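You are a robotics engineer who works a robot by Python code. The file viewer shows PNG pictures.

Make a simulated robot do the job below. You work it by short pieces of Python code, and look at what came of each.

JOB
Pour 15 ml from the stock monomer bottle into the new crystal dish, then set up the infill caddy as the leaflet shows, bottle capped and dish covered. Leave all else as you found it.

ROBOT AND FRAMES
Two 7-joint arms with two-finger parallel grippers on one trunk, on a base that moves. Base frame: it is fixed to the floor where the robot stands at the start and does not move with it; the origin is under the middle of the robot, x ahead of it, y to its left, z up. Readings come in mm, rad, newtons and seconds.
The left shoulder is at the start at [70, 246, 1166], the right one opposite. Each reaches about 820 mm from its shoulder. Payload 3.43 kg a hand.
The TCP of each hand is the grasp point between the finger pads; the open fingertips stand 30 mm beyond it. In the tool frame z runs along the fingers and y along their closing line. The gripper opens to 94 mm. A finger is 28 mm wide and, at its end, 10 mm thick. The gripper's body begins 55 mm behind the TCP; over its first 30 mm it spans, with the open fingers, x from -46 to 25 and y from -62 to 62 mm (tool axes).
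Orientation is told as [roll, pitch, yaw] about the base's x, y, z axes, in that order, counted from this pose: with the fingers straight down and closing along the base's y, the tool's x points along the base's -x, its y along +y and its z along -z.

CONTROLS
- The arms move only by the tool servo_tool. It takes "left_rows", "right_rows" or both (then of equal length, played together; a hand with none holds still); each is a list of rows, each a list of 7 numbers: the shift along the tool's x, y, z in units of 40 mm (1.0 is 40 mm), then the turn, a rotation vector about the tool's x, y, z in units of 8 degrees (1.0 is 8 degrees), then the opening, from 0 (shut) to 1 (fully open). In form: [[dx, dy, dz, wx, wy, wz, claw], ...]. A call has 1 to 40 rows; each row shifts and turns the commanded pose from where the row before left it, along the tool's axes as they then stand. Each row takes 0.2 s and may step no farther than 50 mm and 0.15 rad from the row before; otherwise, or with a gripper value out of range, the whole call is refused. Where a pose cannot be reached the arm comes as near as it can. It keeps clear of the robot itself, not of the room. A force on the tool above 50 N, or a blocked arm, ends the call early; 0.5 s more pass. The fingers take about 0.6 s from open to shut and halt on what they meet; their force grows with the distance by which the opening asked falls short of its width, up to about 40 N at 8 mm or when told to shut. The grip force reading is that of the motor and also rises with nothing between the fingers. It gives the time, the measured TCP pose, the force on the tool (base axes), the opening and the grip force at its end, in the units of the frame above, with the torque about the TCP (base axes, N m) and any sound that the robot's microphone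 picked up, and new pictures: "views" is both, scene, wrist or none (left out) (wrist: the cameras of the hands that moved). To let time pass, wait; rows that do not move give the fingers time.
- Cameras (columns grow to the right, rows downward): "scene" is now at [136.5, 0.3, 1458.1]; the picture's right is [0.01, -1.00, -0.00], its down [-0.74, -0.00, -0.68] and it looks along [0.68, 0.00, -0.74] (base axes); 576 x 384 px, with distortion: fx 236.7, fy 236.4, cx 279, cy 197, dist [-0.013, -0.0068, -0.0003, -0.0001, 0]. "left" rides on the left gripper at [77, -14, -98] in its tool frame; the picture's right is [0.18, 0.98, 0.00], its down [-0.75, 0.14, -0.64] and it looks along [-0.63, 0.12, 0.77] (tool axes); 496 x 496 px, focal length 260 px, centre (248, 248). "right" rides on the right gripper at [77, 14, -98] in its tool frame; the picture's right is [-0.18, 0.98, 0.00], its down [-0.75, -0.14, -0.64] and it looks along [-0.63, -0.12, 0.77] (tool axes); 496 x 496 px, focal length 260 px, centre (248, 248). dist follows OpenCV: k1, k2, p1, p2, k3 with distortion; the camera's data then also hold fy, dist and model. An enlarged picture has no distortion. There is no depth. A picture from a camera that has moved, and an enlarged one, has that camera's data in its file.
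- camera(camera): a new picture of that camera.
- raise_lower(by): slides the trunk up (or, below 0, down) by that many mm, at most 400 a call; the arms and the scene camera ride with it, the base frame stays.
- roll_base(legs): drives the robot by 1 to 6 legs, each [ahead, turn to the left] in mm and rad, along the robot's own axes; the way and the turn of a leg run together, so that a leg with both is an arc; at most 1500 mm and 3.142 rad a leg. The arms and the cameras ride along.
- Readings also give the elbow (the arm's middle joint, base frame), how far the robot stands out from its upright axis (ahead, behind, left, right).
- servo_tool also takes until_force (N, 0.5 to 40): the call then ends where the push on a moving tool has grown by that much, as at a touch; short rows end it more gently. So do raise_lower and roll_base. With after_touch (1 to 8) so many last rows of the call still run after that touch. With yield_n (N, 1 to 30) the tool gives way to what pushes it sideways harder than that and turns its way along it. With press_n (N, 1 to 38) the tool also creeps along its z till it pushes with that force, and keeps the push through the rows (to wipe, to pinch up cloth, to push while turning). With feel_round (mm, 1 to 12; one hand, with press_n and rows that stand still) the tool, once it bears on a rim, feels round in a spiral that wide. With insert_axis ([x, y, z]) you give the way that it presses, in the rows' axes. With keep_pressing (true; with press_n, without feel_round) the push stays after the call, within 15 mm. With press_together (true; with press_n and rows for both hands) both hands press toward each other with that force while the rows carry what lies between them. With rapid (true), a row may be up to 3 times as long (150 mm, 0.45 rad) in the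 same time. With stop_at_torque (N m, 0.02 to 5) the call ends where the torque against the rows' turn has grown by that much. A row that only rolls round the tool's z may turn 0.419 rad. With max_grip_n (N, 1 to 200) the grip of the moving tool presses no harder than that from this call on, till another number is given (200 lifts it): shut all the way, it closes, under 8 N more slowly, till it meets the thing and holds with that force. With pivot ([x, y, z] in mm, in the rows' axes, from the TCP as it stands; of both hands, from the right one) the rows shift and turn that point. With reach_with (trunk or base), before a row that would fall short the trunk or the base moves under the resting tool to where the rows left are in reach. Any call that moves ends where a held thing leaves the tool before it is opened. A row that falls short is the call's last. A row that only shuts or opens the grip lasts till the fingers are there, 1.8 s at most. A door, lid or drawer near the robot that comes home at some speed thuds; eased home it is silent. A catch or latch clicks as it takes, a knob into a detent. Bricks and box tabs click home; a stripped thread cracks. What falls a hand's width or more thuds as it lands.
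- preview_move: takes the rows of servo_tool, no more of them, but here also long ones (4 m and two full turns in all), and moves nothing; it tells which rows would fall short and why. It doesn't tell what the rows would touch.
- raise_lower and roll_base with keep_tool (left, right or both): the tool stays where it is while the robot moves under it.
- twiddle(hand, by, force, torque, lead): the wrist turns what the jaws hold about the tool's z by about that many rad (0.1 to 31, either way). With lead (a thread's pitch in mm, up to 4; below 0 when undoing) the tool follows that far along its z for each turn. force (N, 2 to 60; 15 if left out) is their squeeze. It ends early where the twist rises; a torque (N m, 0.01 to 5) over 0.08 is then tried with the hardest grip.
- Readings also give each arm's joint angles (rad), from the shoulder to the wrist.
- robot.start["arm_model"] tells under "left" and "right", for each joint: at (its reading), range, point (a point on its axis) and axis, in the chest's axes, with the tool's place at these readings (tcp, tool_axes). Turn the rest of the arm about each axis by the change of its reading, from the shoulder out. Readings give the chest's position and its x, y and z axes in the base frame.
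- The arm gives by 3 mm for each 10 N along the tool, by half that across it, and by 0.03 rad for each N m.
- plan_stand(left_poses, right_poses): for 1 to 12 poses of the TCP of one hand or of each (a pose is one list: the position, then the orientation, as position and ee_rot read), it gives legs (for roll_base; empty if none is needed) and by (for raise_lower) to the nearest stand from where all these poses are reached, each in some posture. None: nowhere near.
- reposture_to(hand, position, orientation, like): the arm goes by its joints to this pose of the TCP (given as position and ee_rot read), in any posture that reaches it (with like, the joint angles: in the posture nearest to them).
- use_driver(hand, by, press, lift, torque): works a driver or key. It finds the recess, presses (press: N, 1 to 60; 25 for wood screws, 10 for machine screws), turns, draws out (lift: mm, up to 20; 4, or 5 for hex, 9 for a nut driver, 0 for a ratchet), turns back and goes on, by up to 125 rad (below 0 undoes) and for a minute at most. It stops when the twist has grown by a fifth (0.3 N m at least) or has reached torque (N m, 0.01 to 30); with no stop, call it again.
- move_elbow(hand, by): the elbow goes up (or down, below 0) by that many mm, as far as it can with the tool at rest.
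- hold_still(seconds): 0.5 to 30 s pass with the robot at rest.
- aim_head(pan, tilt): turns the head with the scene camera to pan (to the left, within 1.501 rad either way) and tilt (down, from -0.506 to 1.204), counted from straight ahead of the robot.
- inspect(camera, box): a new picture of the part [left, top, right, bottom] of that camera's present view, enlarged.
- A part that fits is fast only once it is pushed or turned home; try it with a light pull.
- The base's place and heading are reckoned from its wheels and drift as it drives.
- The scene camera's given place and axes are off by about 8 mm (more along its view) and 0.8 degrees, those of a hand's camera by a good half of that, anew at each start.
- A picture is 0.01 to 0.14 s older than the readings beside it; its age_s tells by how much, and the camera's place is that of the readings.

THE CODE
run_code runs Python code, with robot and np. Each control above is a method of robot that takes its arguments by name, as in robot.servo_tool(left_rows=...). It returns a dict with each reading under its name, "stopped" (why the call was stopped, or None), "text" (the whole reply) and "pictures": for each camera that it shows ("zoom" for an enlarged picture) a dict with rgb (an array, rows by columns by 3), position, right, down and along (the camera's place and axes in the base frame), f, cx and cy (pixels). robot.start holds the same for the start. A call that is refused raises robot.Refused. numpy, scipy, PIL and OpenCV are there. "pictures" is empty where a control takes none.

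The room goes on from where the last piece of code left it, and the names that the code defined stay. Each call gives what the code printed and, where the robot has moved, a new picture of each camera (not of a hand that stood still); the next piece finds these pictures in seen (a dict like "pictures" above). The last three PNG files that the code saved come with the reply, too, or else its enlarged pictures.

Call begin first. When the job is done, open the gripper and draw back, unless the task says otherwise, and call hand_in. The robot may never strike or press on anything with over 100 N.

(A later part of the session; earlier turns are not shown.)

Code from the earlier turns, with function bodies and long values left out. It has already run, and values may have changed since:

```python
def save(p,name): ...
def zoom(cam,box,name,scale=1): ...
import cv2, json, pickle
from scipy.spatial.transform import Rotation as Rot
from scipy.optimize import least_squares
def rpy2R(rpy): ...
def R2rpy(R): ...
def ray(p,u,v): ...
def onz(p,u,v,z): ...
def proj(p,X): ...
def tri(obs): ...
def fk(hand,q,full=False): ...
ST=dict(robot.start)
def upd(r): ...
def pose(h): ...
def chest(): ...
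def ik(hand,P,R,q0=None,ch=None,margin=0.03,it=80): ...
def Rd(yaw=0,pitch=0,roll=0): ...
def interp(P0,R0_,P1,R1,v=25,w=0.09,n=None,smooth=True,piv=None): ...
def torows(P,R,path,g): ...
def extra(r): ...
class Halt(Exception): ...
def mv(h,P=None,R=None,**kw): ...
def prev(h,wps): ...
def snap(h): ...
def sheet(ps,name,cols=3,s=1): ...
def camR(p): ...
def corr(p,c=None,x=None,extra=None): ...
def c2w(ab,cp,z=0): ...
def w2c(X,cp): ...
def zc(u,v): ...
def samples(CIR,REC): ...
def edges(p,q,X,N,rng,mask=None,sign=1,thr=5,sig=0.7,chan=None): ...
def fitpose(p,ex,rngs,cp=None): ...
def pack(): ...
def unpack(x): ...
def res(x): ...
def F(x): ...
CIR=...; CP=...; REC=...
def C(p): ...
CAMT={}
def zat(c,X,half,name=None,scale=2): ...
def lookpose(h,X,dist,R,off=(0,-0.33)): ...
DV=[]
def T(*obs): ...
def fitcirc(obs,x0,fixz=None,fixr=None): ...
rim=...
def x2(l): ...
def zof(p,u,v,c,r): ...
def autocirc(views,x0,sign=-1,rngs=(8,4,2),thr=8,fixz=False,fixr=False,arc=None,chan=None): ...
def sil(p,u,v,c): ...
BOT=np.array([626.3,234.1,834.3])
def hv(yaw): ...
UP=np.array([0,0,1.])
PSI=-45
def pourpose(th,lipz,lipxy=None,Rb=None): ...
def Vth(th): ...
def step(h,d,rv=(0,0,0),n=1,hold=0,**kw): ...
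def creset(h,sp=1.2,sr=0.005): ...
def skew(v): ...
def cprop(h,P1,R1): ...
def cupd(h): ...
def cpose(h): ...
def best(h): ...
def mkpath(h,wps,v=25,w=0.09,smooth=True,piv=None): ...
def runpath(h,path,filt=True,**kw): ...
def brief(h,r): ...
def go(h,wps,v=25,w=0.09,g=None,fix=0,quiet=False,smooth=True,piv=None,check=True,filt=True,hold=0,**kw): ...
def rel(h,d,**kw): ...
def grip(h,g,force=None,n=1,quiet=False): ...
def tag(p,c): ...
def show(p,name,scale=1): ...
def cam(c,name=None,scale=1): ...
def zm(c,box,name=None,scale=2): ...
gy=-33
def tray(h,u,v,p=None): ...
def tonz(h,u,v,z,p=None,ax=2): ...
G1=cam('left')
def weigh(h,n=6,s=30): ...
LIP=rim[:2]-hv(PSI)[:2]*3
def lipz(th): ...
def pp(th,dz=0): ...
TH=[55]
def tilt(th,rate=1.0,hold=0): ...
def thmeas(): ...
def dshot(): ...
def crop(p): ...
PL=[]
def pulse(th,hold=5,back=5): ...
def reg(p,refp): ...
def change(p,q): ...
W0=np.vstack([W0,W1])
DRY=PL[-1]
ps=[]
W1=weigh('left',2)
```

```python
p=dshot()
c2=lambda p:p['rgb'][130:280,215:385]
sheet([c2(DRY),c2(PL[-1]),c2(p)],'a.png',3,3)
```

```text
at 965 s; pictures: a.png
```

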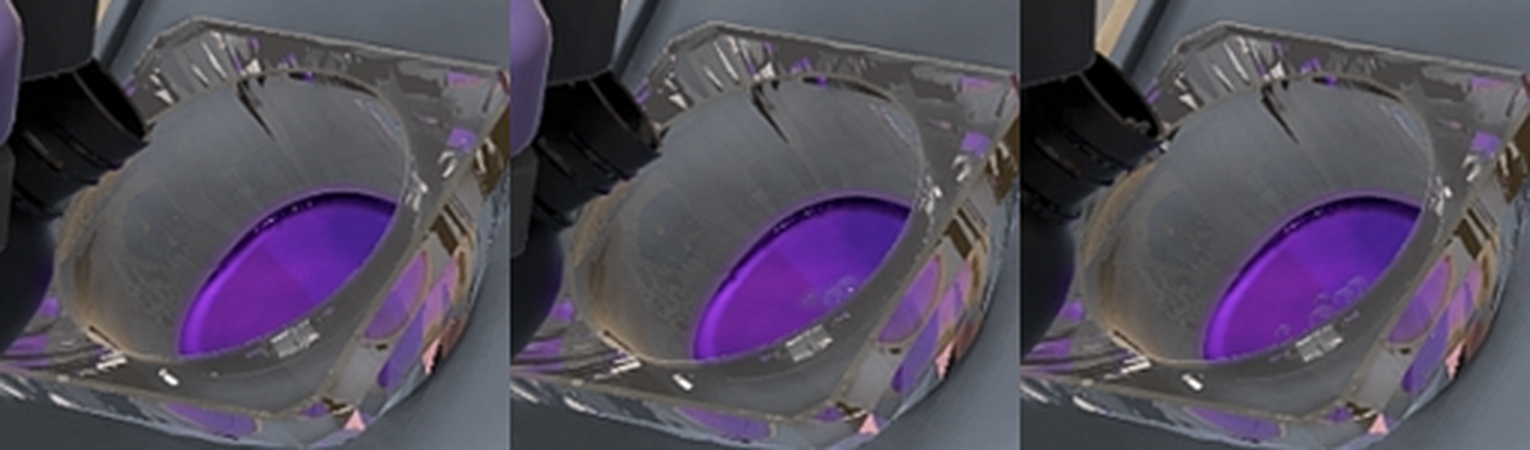

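```python
p1=pulse(86.7,7)
upd(robot.hold_still(seconds=2));p2=dshot()
sheet([c2(p1),c2(p2)],'a.png',2,4)
W1=weigh('left',3)
print(extra(ST))
```

```text
pulse 86.7 meas 86.57 dur 3.6
Fz [-1.34 -1.31 -1.31] mean [0.02, 0.0133, -1.32] se 0.01
at 1062 s; pictures: scene, a.png
```

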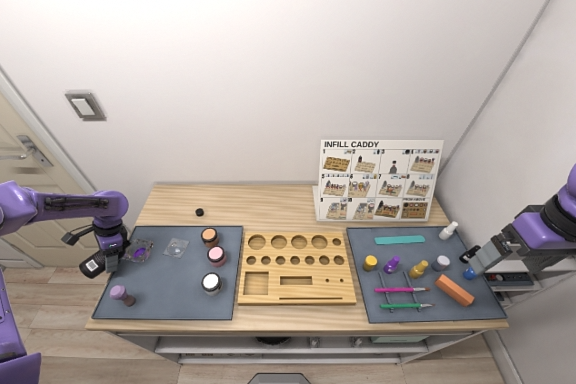

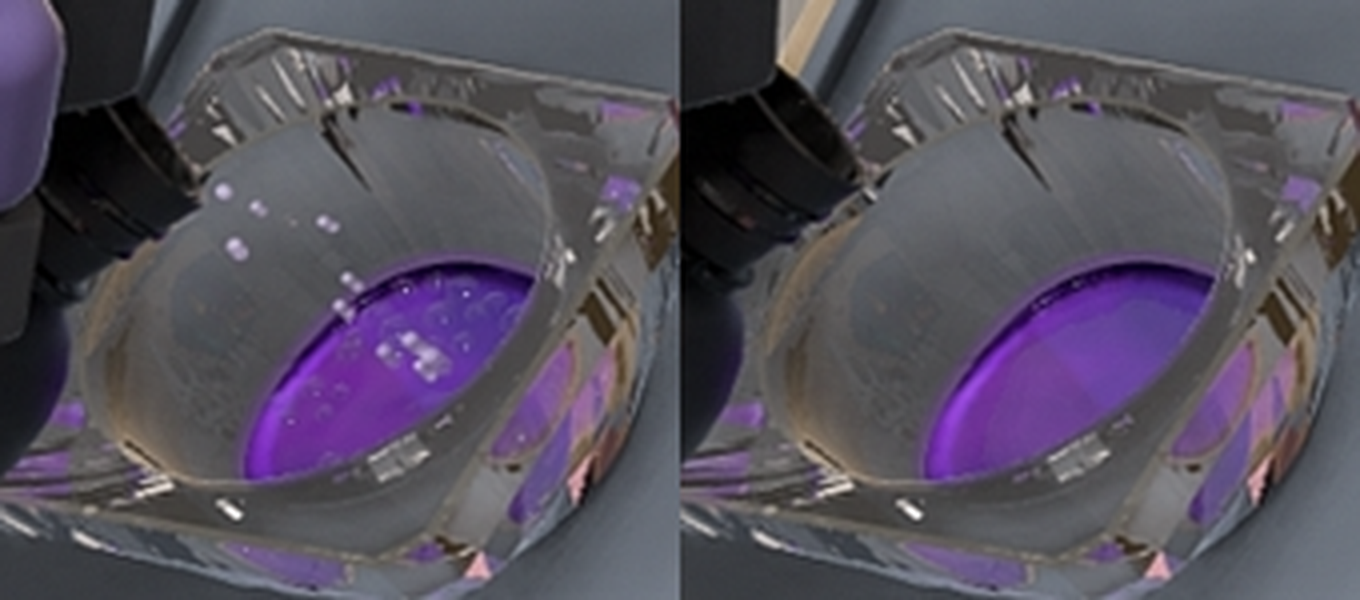

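```python
p1=pulse(87.2,10)
upd(robot.hold_still(seconds=2));p2=dshot()
sheet([c2(p1),c2(p2)],'a.png',2,4)
W1=weigh('left',5)
print((W1[:,2].mean()-W0[:,2].mean())/9.81*1000,'g')
```

```text
pulse 87.2 meas 87.03 dur 4.2
Fz [-1.24 -1.31 -1.25 -1.23 -1.35] mean [0.02, -0.01, -1.276] se 0.0232
6.523955147808409 g
at 1220 s; pictures: scene, a.png
```

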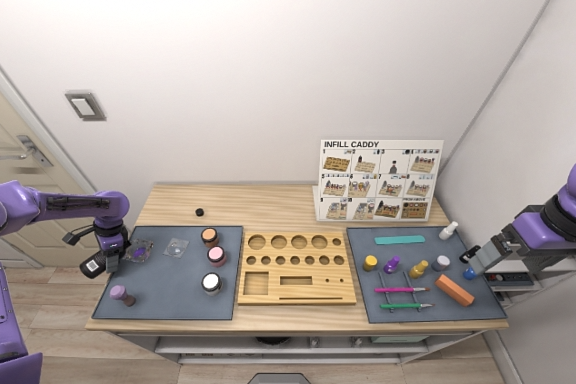

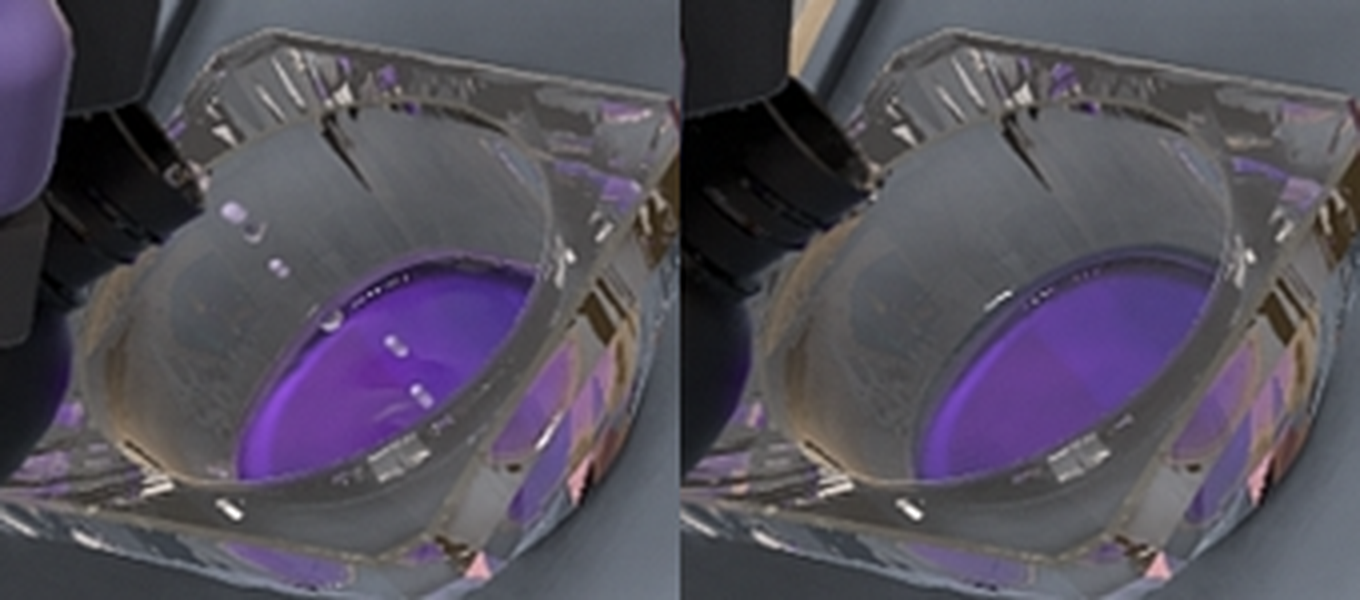

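```python
LV=[p2]
p1=pulse(87.7,10)
upd(robot.hold_still(seconds=2));p2=dshot();LV.append(p2)
sheet([c2(p1),c2(p2)],'a.png',2,4)
W2=weigh('left',8)
print((W2[:,2].mean()-W0[:,2].mean())/9.81*1000,'g')
```

```text
pulse 87.7 meas 87.49 dur 4.3
Fz [-1.28 -1.28 -1.27 -1.21 -1.29 -1.27 -1.25 -1.26] mean [-0.005, -0.015, -1.2638] se 0.0089
7.77268093781859 g
at 1467 s; pictures: scene, a.png
```

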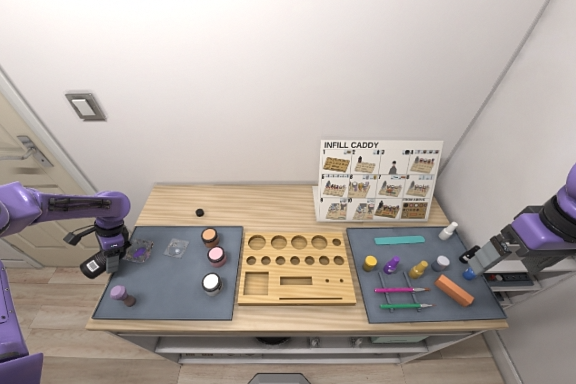

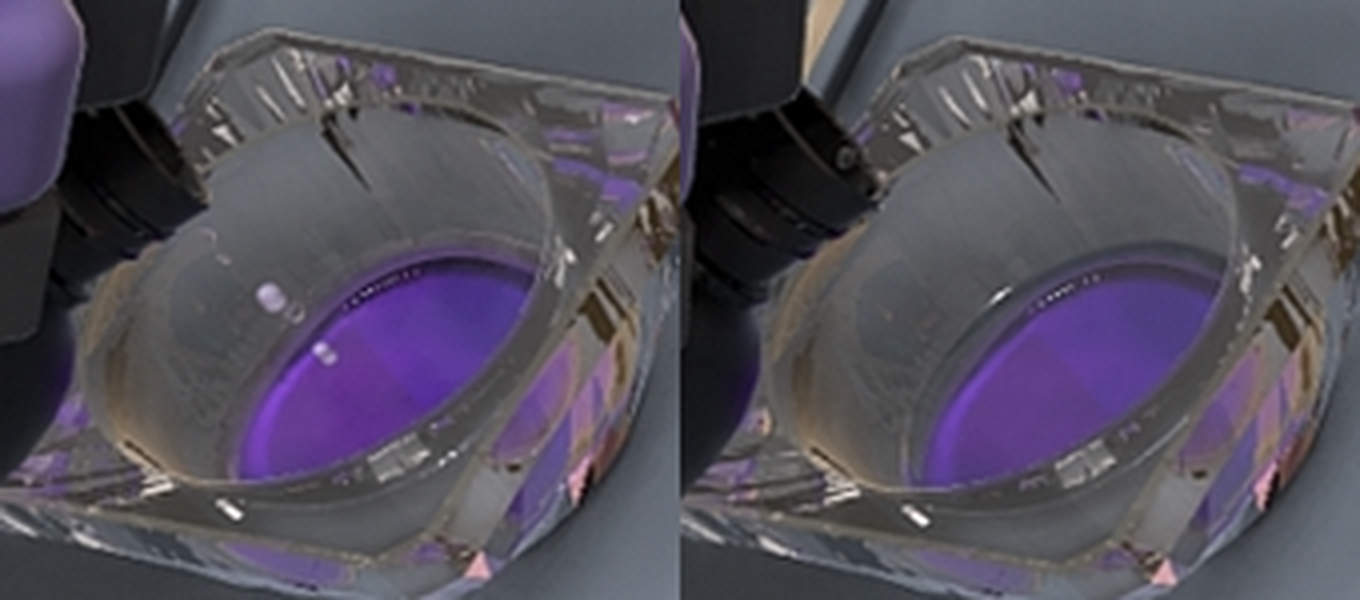

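```python
def botlow(P,R):
    Ru=Rd(PSI,55);u=R@Ru.T@UP;c=P-u*72;return c,c[2]-29.5*np.sqrt(1-u[2]**2)
def lview(a,off,dist):
    R=Rd(*a);P=lookpose('left',[743.7,403.1,860],dist,R,off);return P,R
V1=lview((PSI,0),(0.6,-0.55),270);V2=lview((PSI+20,20),(0.62,-0.5),290)
for P,R in(V1,V2):
    print(P,botlow(P,R),ik('left',P,R)[1],'cam',P+R@CAMT['left'][0]-[743.7,403.1,850])
tilt(55,2.0)
rel('left',[0,0,80],v=10,quiet=True)
LW=[]
for P,R in(V1,V2):
    assert botlow(P,R)[1]>935
    mv('left',P,R,v=10,w=.04,quiet=True);upd(robot.hold_still(seconds=1));LW.append(zat('left',[743.7,403.1,862],50,'ab'[len(LW)]+'.png'))
```

```text
[695.42 278.85 999.98] (array([653.72, 320.56, 958.68]), np.float64(934.5171318154969)) 0.0025914888069706672 cam [-107.59  -77.36  245.24]
[ 675.45  281.47 1018.27] (array([638.02, 298.92, 959.3 ]), np.float64(942.3748954676058)) 0.012897194339081194 cam [-165.44  -86.    232.11]
Traceback (most recent call last):
  File "code41", line 13, in <module>
    assert botlow(P,R)[1]>935
           ^^^^^^^^^^^^^^^^^^
AssertionError
at 1473 s; pictures: scene, left
```

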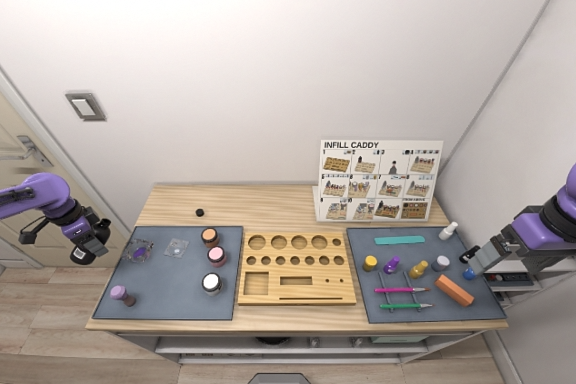

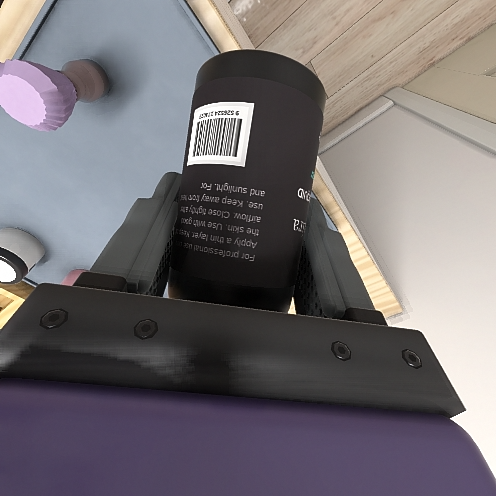

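```python
V1=lview((PSI,0),(0.6,-0.55),290);V2=lview((PSI-25,22),(-0.58,-0.62),290)
for P,R in(V1,V2):
    print(P,botlow(P,R),ik('left',P,R)[1],'cam',P+R@CAMT['left'][0]-[743.7,403.1,850])
    assert botlow(P,R)[1]>938
LW=[]
rel('left',[0,0,15],v=10,quiet=True)
for P,R in(V1,V2):
    mv('left',P,R,v=12,w=.04,quiet=True);upd(robot.hold_still(seconds=1));LW.append(zat('left',[743.7,403.1,862],50,'ab'[len(LW)]+'.png'))
```

```text
[ 687.45  273.12 1017.41] (array([645.75, 314.83, 976.11]), np.float64(951.9425766630179)) 0.001971243308867877 cam [-115.56  -83.09  262.67]
[ 848.38  492.47 1014.52] (array([834.97, 529.32, 954.14]), np.float64(938.0721948804189)) 23.72610474421353 cam [ 60.41 185.33 224.72]
  [left off its command by [-13.88 -15.77   1.58] [1.37 0.58 1.68] ]
left P=[ 834.5  476.7 1016.1] rpy=[ -0.1 -20.5 -68.3] F=[ 0.6  0.1 -1.3] M=[ 0.02 -0.05  0.02] w=59.5 gf=23.9 | left hand out of reach, approached as far as the arm can: row 28 (row 28: the arm is stretched; short by 11.0 mm and 0.017 rad)
Traceback (most recent call last):
  File "code42", line 9, in <module>
    mv('left',P,R,v=12,w=.04,quiet=True);upd(robot.hold_still(seconds=1));LW.append(zat('left',[743.7,403.1,862],50,'ab'[len(LW)]+'.png'))
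    ~~^^^^^^^^^^^^^^^^^^^^^^^^^^^^^^^^^^
  File "code8", line 53, in mv
    def mv(h,P=None,R=None,**kw): return go(h,[(P,R)],**kw)
                                         ~~^^^^^^^^^^^^^^^^
  File "code29", line 47, in go
    if check and not r['ok'] and not any(k in kw for k in('until_force','stop_at_torque')):raise Halt('move fell short')
                                                                                           ^^^^^^^^^^^^^^^^^^^^^^^^^^^^^
Halt: move fell short
at 1486 s; pictures: scene, left, a.png
```

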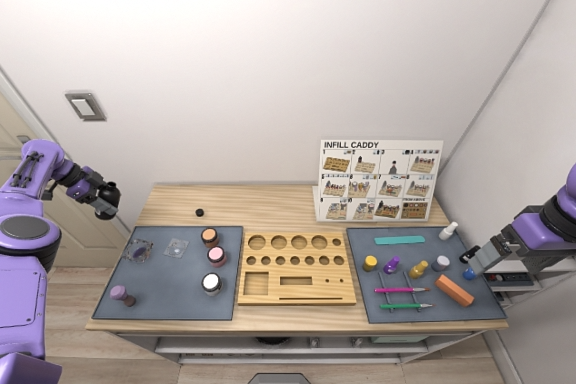

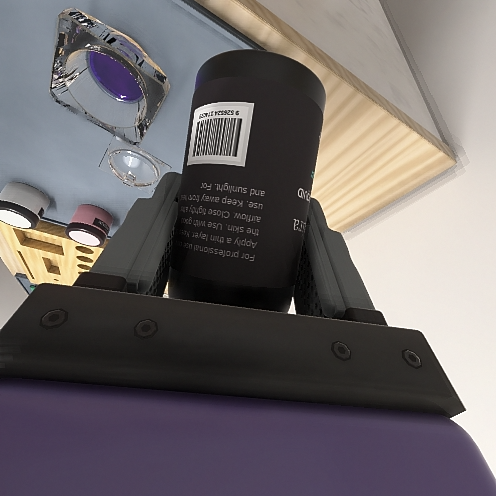

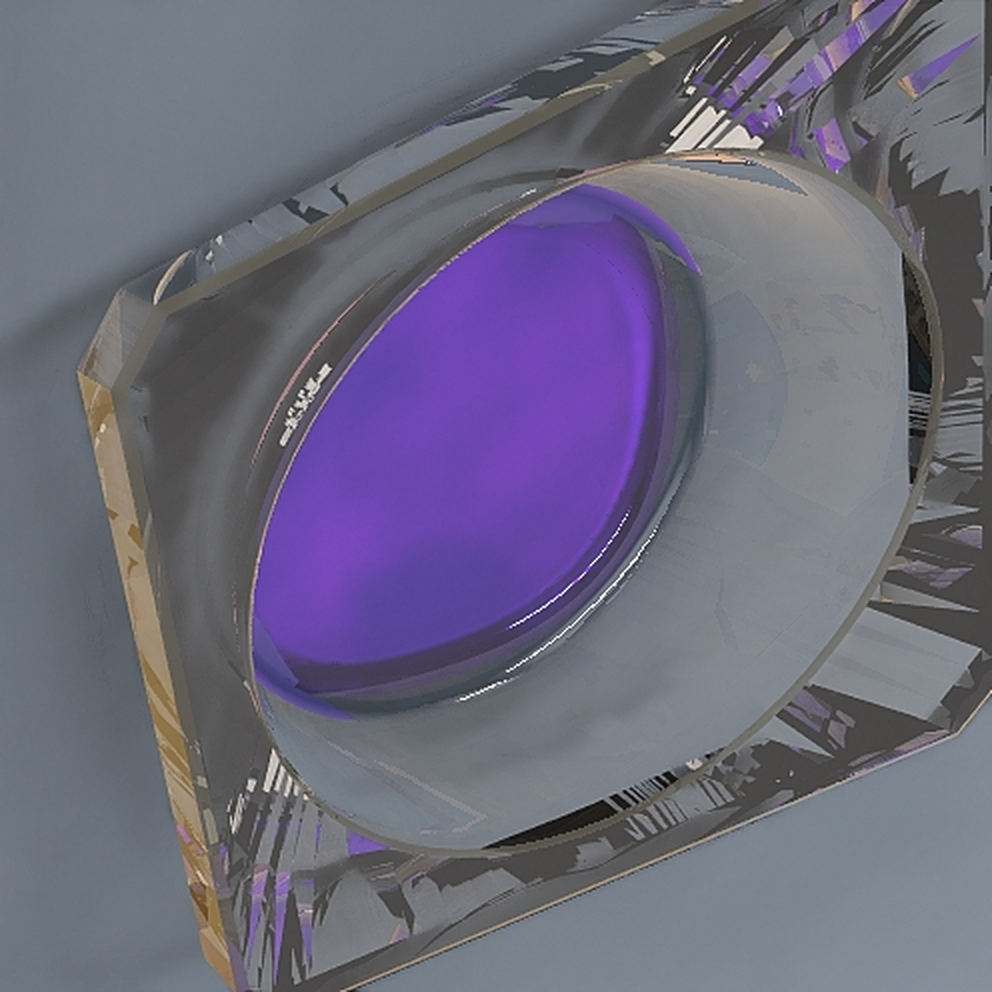

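```python
upd(robot.hold_still(seconds=1));LW.append(zat('left',[743.7,403.1,862],50,'a.png'))
now=cam('left')
sheet([G1['rgb'][20:320,140:360],now['rgb'][20:320,140:360]],'b.png',2,2)
```

```text
at 1487 s; pictures: scene, a.png, b.png
```

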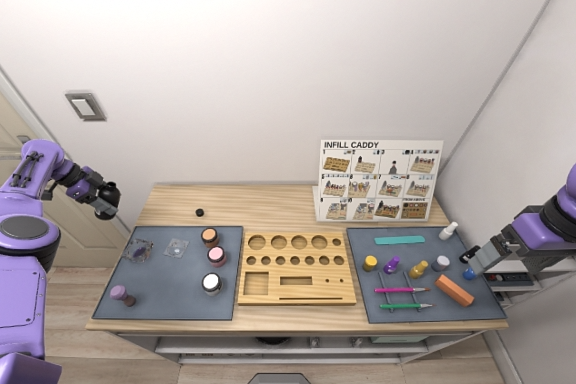

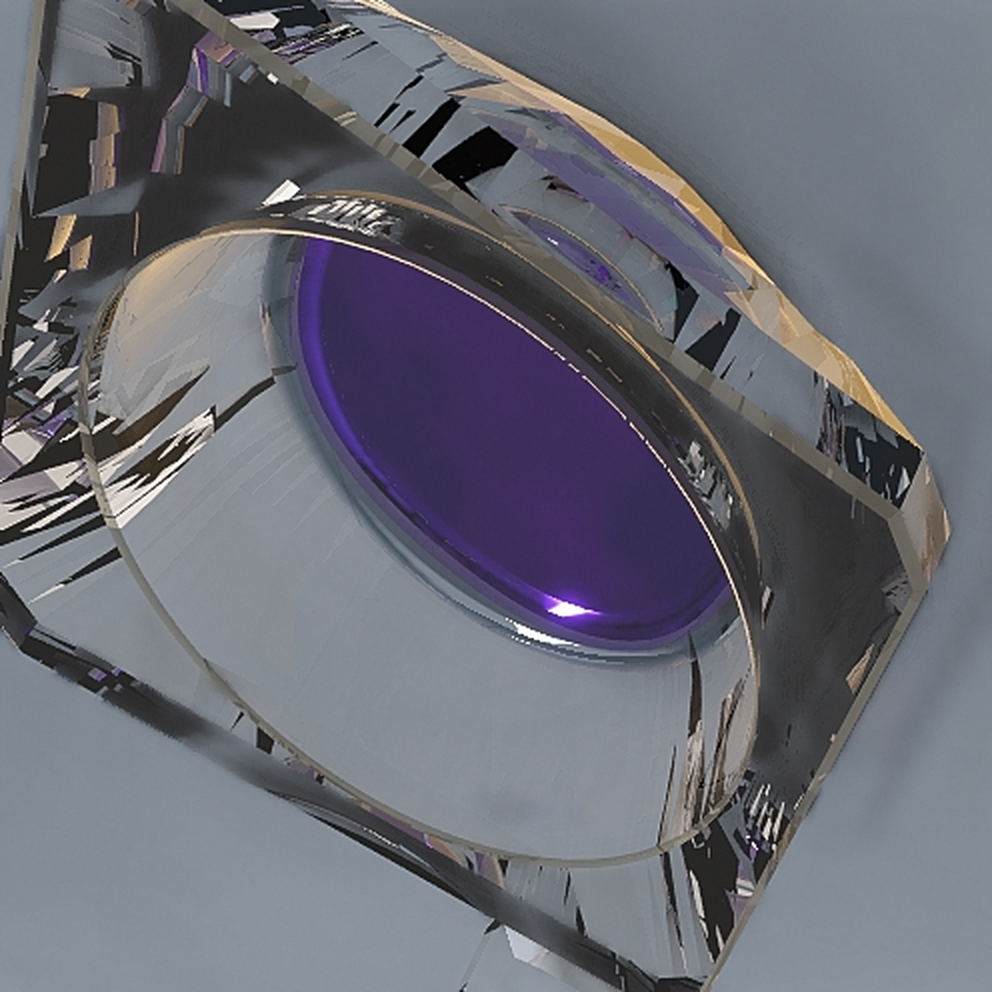

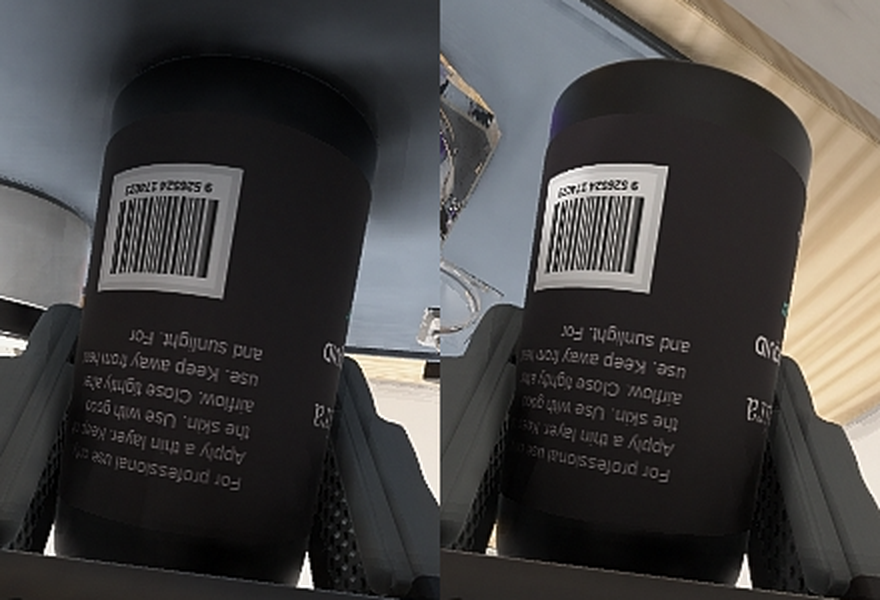

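```python
r1=[(936,400),(880,565),(700,762),(490,854),(330,815),(250,660),(300,425),(450,255),(690,152),(850,183)]
r2=[(85,410),(140,580),(300,770),(570,863),(720,815),(757,680),(690,490),(500,305),(260,228),(130,275)]
e1=[(590,185),(660,222),(700,272),(712,340),(706,440),(665,540),(600,615),(520,675),(440,708),(360,718),(300,710)]
e2=[(272,260),(262,310),(272,380),(310,455),(360,520),(430,590),(520,645),(600,664),(680,655),(730,625)]
rm=fitcirc([(LW[0],r1),(LW[1],r2)],rim)
pl=fitcirc([(LW[0],e1),(LW[1],e2)],[743,403,850,24])
for p,r_,e_ in((LW[0],r1,e1),(LW[1],r2,e2)):
    c=fitcirc([(p,r_)],rim,fixz=879)
    f=lambda x:[np.linalg.norm(onz(corr(p),u/2,v/2,x[0])[:2]-c[:2])-x[1] for u,v in e_]
    s=least_squares(f,[850,24]);print('  level,r',s.x,s.fun)
def inhand(now,refimg=G1):
    t,Rc=CAMT['left'];P,R=refimg['tcp'];q=corr(refimg)
    g0=cv2.cvtColor(refimg['rgb'],cv2.COLOR_RGB2GRAY);g1=cv2.cvtColor(now['rgb'],cv2.COLOR_RGB2GRAY)
    m=np.zeros_like(g0);cv2.fillPoly(m,[np.array([(200,98),(318,115),(298,245),(270,272),(190,262)])],255)
    g0=cv2.equalizeHist(g0*(m>0).astype(np.uint8)+0);g1=cv2.equalizeHist(g1*(m>0).astype(np.uint8)+0) if False else g1
    g0=cv2.cvtColor(refimg['rgb'],cv2.COLOR_RGB2GRAY)
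    nrm=lambda g:np.clip((g.astype(float)-cv2.GaussianBlur(g,(0,0),4))*3+128,0,255).astype(np.uint8)
    a=cv2.goodFeaturesToTrack(nrm(g0),150,.08,4,mask=m);b,st,er=cv2.calcOpticalFlowPyrLK(nrm(g0),nrm(g1),a,None,winSize=(21,21),maxLevel=2)
    a=a[st[:,0]>0,0]+.5;b=b[st[:,0]>0,0]+.5;X=[]
    for u,v in a:
        o,d=ray(q,u,v);ts=np.arange(40,200,.05);Y=o+np.outer(ts,d);X.append(Y[np.argmax(np.linalg.norm(Y[:,:2]-BOT[:2],axis=1)<29.3)])
    X=np.array(X);c=BOT+UP*72
    f=lambda x:(proj(q,(X-c)@Rot.from_rotvec(x[3:]).as_matrix().T+c+x[:3])-b).ravel()
    s=least_squares(f,np.zeros(6),loss='cauchy',f_scale=.4,x_scale=[1,1,1,.02,.02,.02]);B=np.array([hv(gy),hv(gy+90),UP])
    print('shift fwd,left,up',B@s.x[:3],'rot',np.degrees(B@s.x[3:]),len(X),np.median(np.abs(s.fun)));return B@s.x[:3],B@s.x[3:]
inhand(now)
```

```text
circle [743.44 403.53 878.96  30.15] rms 0.43
circle [743.53 404.07 852.17  24.55] rms 0.41
circle [743.33 403.57 879.47  30.07] rms 0.29
  level,r [852.63  24.8 ] [ 0.15 -0.09  0.04 -0.43  0.05  0.55  0.1  -0.14 -0.34 -0.23  0.35]
circle [743.53 403.5  879.47  30.22] rms 0.53
  level,r [852.23  24.02] [ 0.17  0.55  0.79  0.24 -0.27 -0.05  0.03 -0.44 -0.63 -0.4 ]
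shift fwd,left,up [ 1.02  0.1  -0.48] rot [-0.25 -1.    4.59] 145 0.09163687890792005
at 1487 s; pictures: none, as the robot has not moved
```

```python
def regrim(p,pts=None):
    if pts is not None:
        f=lambda x:[np.linalg.norm(onz(corr(p),u/2,v/2,879)[:2]-x)-30.15 for u,v in pts]
        return least_squares(f,[743.5,403.5]).x
def rwall(z):return np.interp(z,[840,846,879],[21.3,22.7,30.15])
def unwrap(p,c,span=70,zs=np.arange(866,840,-.1)):
    q=corr(p);az=np.arctan2(c[1]-q['position'][1],c[0]-q['position'][0])+np.radians(np.linspace(-span,span,280))
    A,Z=np.meshgrid(az,zs);X=np.stack([c[0]+rwall(Z)*np.cos(A),c[1]+rwall(Z)*np.sin(A),Z],-1).reshape(-1,3)
    uv=(proj(q,X)-.5).astype(np.float32).reshape(*A.shape,2);im=cv2.remap(p['rgb'],uv[...,0],uv[...,1],cv2.INTER_CUBIC)
    im=cv2.resize(im,(280,520))
    for z in range(842,866,2):
        y=int((866-z)*20);cv2.line(im,(0,y),(12,y),(255,255,0),1);cv2.putText(im,str(z),(14,y+4),0,.35,(255,255,0))
    return im
rb=[(66,590),(365,332),(667,590),(390,845),(160,772),(570,410)];rc=[(203,490),(505,197),(827,480),(540,779),(300,700),(740,700)]
U=[unwrap(DV[1],regrim(DV[1],rb)),unwrap(DV[2],regrim(DV[2],rc)),unwrap(LW[0],regrim(LW[0],r1)),unwrap(LW[1],regrim(LW[1],r2))]
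sheet(U,'a.png',4,1.3)
```

```text
at 1487 s; pictures: a.png
```

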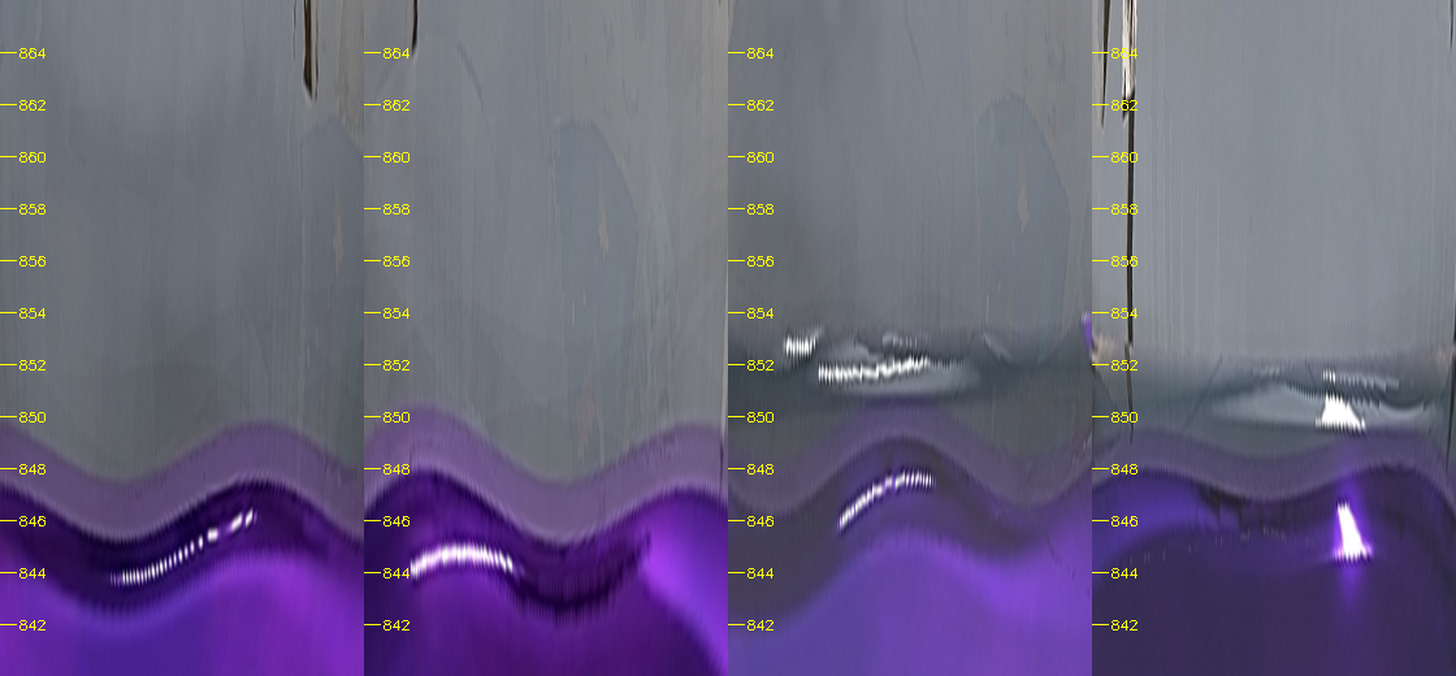

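```python
def reg(p,refp):
    a=cv2.cvtColor(refp['rgb'],cv2.COLOR_RGB2GRAY).astype(np.float32);b=cv2.cvtColor(p['rgb'],cv2.COLOR_RGB2GRAY).astype(np.float32)
    m=np.zeros(a.shape,np.uint8);m[130:165,265:400]=1;m[150:205,355:405]=1
    Wm=np.eye(2,3,dtype=np.float32)
    _,Wm=cv2.findTransformECC(a,b,Wm,cv2.MOTION_TRANSLATION,(3,100,1e-5),m,5)
    return cv2.warpAffine(p['rgb'],Wm,a.shape[::-1],flags=cv2.INTER_CUBIC+cv2.WARP_INVERSE_MAP)
rs=[(2*(215+u/3),2*(130+v/3)) for u,v in[(300,72),(412,175),(350,302),(170,361),(60,290),(200,93)]]
cS=regrim(DRY,rs);print(cS)
def sunwrap(p):
    q=dict(DRY);q['rgb']=reg(p,DRY);u=unwrap(q,cS,50).astype(float);u[:,40:]=np.clip((u[:,40:]-85)*2.5+100,0,255);return u.astype(np.uint8)
mv('left',*pourpose(40,1075,LIP),v=12,w=.04,quiet=True)
mv('left',*pp(55,5),v=10,w=.04,fix=1);TH[0]=55
tilt(80,1.5)
p1=pulse(87.4,8);upd(robot.hold_still(seconds=2));p2=dshot();LV.append(p2)
sheet([c2(p1),c2(p2)],'a.png',2,3)
sheet([sunwrap(p) for p in [DRY]+LV],'b.png',4,1.2)
```

```text
[742.76 401.17]
left P=[699.3 447.6 927.6] rpy=[ -0.1  -0.2 -45.1] F=[-0.5 -0.1 -1.2] M=[-0.01  0.   -0.02] w=59.5 gf=24.6
pulse 87.4 meas 87.37 dur 3.8
at 1506 s; pictures: scene, left, a.png, b.png
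```

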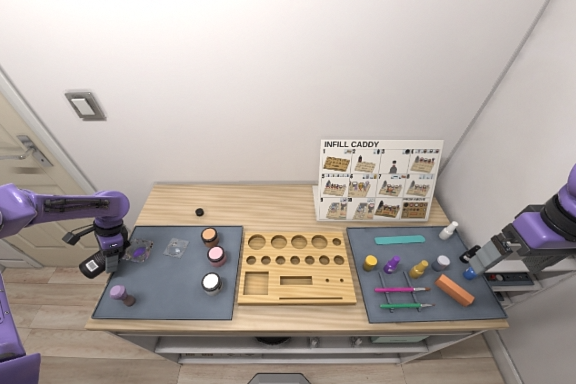

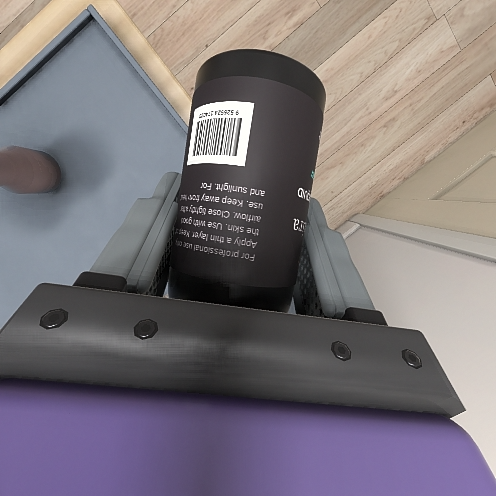

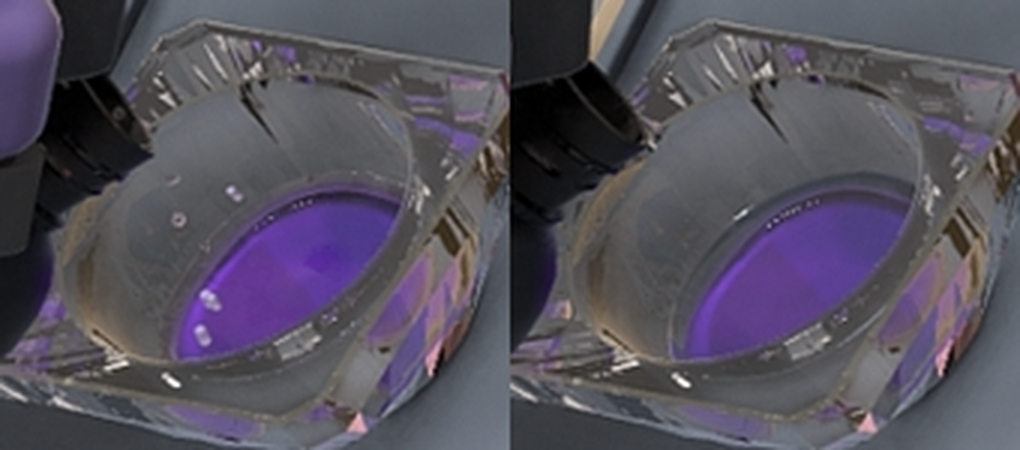

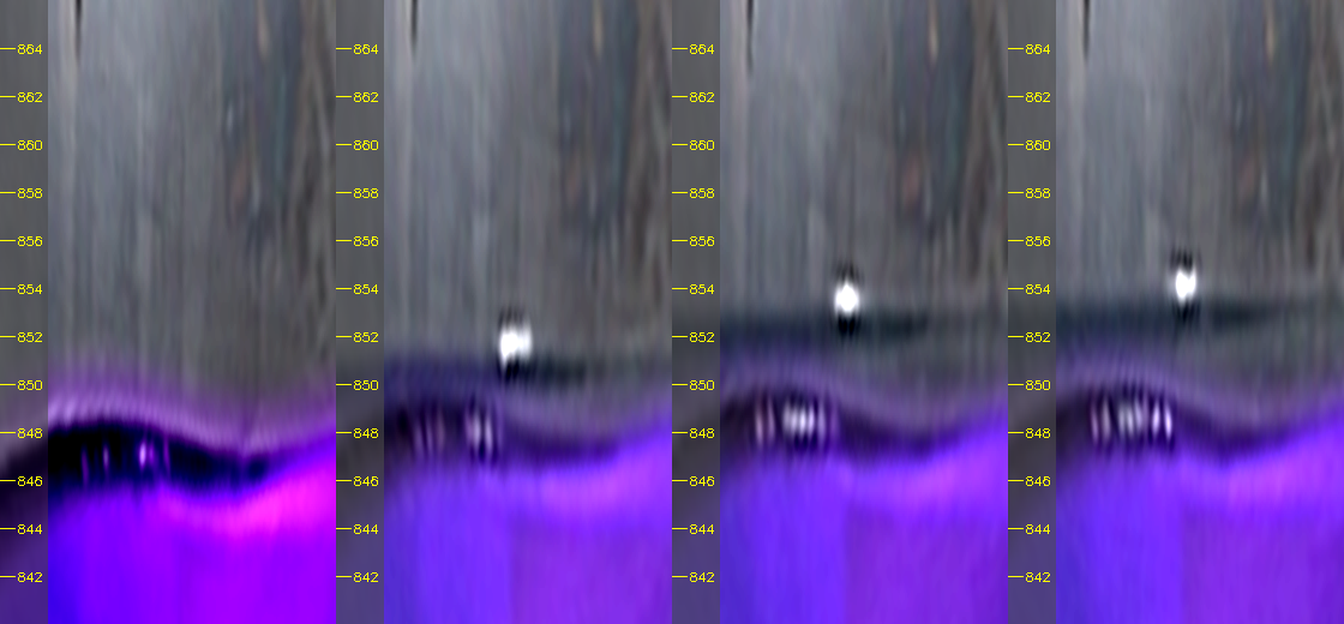

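```python
def hl(p):
    q=dict(DRY);q['rgb']=reg(p,DRY);u=unwrap(q,cS,50).astype(float)[:300,110:190].min(2);w=np.clip(u-(u.max()+np.median(u))/2,0,None)
    return 866-(w.sum(1)@np.arange(300)/w.sum()+.5)/20
p1=pulse(88.0,10);upd(robot.hold_still(seconds=2));p2=dshot();LV.append(p2)
print([round(hl(p),2) for p in LV])
sheet([c2(p1),c2(p2)],'a.png',2,3)
W3=weigh('left',8)
print((W3[:,2].mean()-W0[:,2].mean())/9.81*1000,'g')
```

```text
pulse 88.0 meas 88.06 dur 4.5
[np.float64(851.68), np.float64(853.56), np.float64(854.11), np.float64(856.22)]
Fz [-1.22 -1.21 -1.23 -1.19 -1.17 -1.21 -1.26 -1.27] mean [0.015, 0.0075, -1.22] se 0.0118
12.232415902140707 g
at 1754 s; pictures: scene, a.png
```

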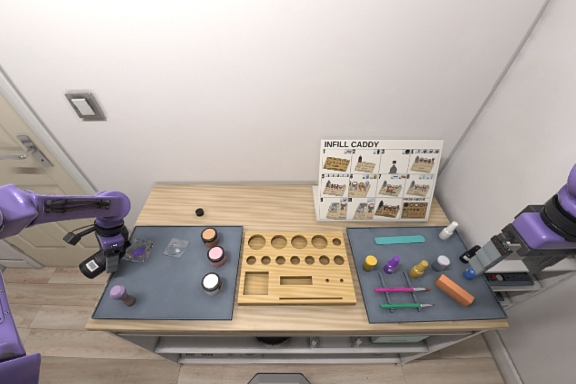

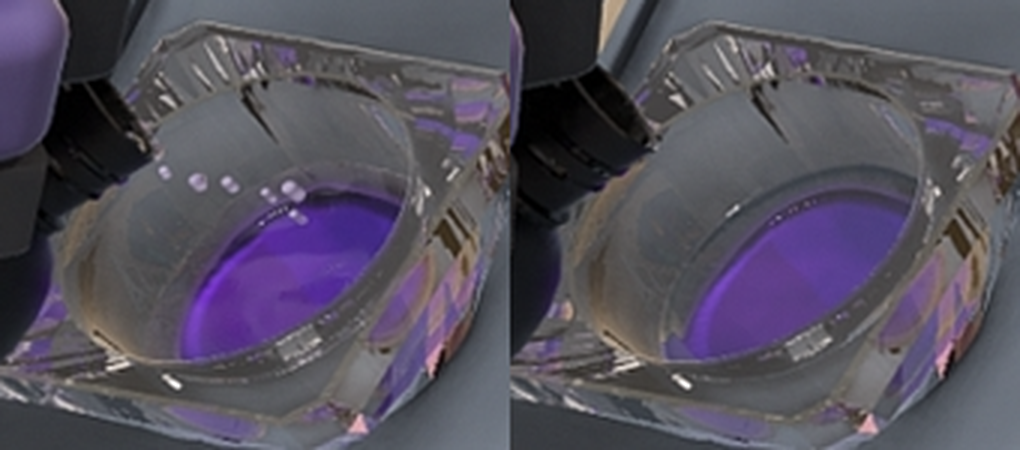

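```python
p1=pulse(87.9,7);upd(robot.hold_still(seconds=2));p2=dshot();LV.append(p2)
print([round(hl(p),2) for p in LV])
W4=weigh('left',10)
print((W4[:,2].mean()-W0[:,2].mean())/9.81*1000,'g')
```

```text
pulse 87.9 meas 87.83 dur 3.3
[np.float64(851.68), np.float64(853.56), np.float64(854.11), np.float64(856.22), np.float64(856.32)]
Fz [-1.19 -1.23 -1.2  -1.22 -1.17 -1.24 -1.21 -1.26 -1.2  -1.22] mean [-0.002, 0.006, -1.214] se 0.0082
12.84403669724774 g
at 2060 s; pictures: scene, 416_zoom.png, 419_zoom.png
```

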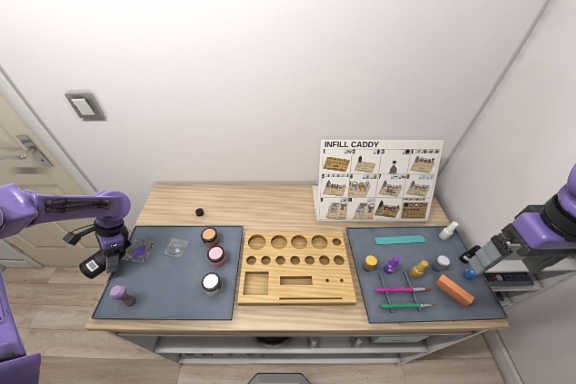

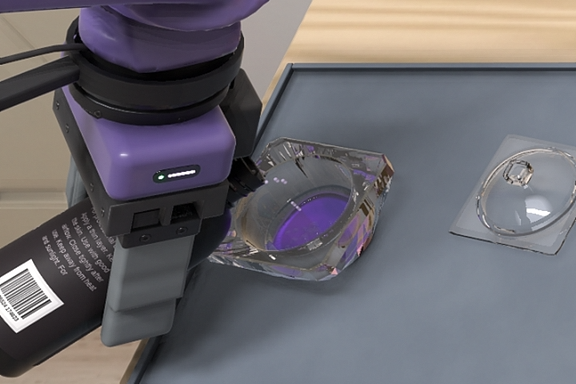

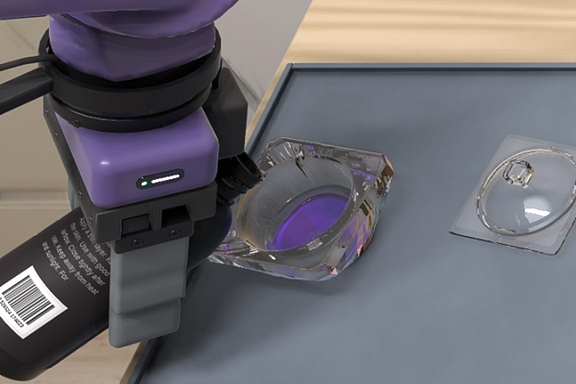

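```python
for t in (88.1,88.15,88.2,88.3):
    p1=pulse(t,7);upd(robot.hold_still(seconds=3));p2=dshot();LV.append(p2);z=hl(p2);print(z)
    if z>856.75:break
sheet([c2(p1),c2(p2)],'a.png',2,3)
```

```text
pulse 88.1 meas 88.12 dur 3.6
856.778031011376
at 2068 s; pictures: scene, a.png
```

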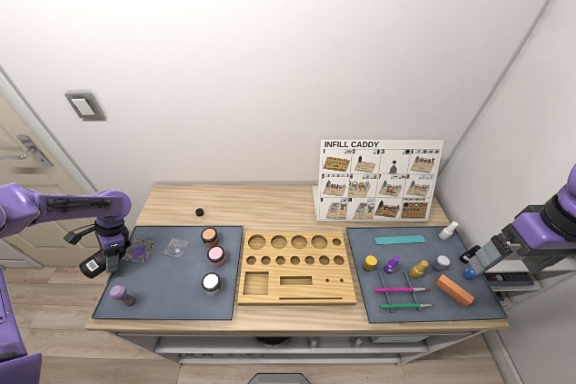

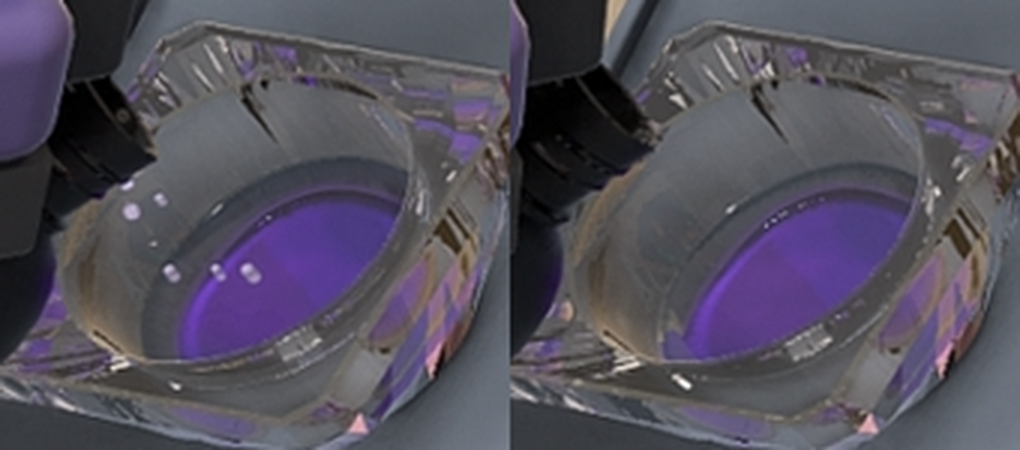

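```python
tilt(55,1.5);upd(robot.hold_still(seconds=2))
go('left',[pp(40,25),pourpose(20,1060,LIP),pourpose(0,1090,LIP)],v=8,w=.04,smooth=False,quiet=True)
def H(k,z=0):return c2w((CIR[k] if k in CIR else REC[k])[:2],CP,z)[0]
now=cam('left');sh,ro=inhand(now)
B=np.array([hv(gy),hv(gy+90),UP]);Pg1,Rg1=G1['tcp'];dR=Rot.from_rotvec(B.T@ro).as_matrix()
bot_t=Rg1.T@(BOT+UP*72+B.T@sh+dR@(-UP*72)-Pg1);ax_t=Rg1.T@dR@UP;print(bot_t,ax_t)
def alignR(R,ax_t):
    a=R@ax_t;v=np.cross(a,UP);return Rot.from_rotvec(v/max(np.linalg.norm(v),1e-9)*np.arccos(np.clip(a[2],-1,1))).as_matrix()@R
Rb=alignR(Rd(-12,55),ax_t)
Ph=H('bottle')-Rb@bot_t
print(ik('left',Ph+UP*100,Rb)[1],ik('left',Ph-UP*19,Rb)[1])
mv('left',Ph+UP*100,Rb,v=15,w=.04)
mv('left',Ph+UP*12,Rb,v=10,fix=1)
HV=cam('left','a.png',2)
zat('scene',H('bottle',30),70,'b.png',1.5)
```

```text
shift fwd,left,up [ 0.96  0.27 -0.81] rot [-0.15 -1.09  5.59] 145 0.10950379948141631
[58.26  0.6  43.59] [-0.81 -0.   -0.59]
0.02791296142313321 0.1209077907336593
left P=[ 807.6   18.6 1029.5] rpy=[  0.  -53.8 -12.1] F=[-0.1 -0.8 -1.7] M=[ 0.01 -0.02  0.  ] w=59.5 gf=23.7
left P=[807.7  18.9 942. ] rpy=[ -0.1 -53.7 -12.2] F=[ 0.  -0.7 -1. ] M=[-0.05  0.04 -0.02] w=59.5 gf=23.3
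at 2091 s; pictures: scene, left, a.png, b.png
```

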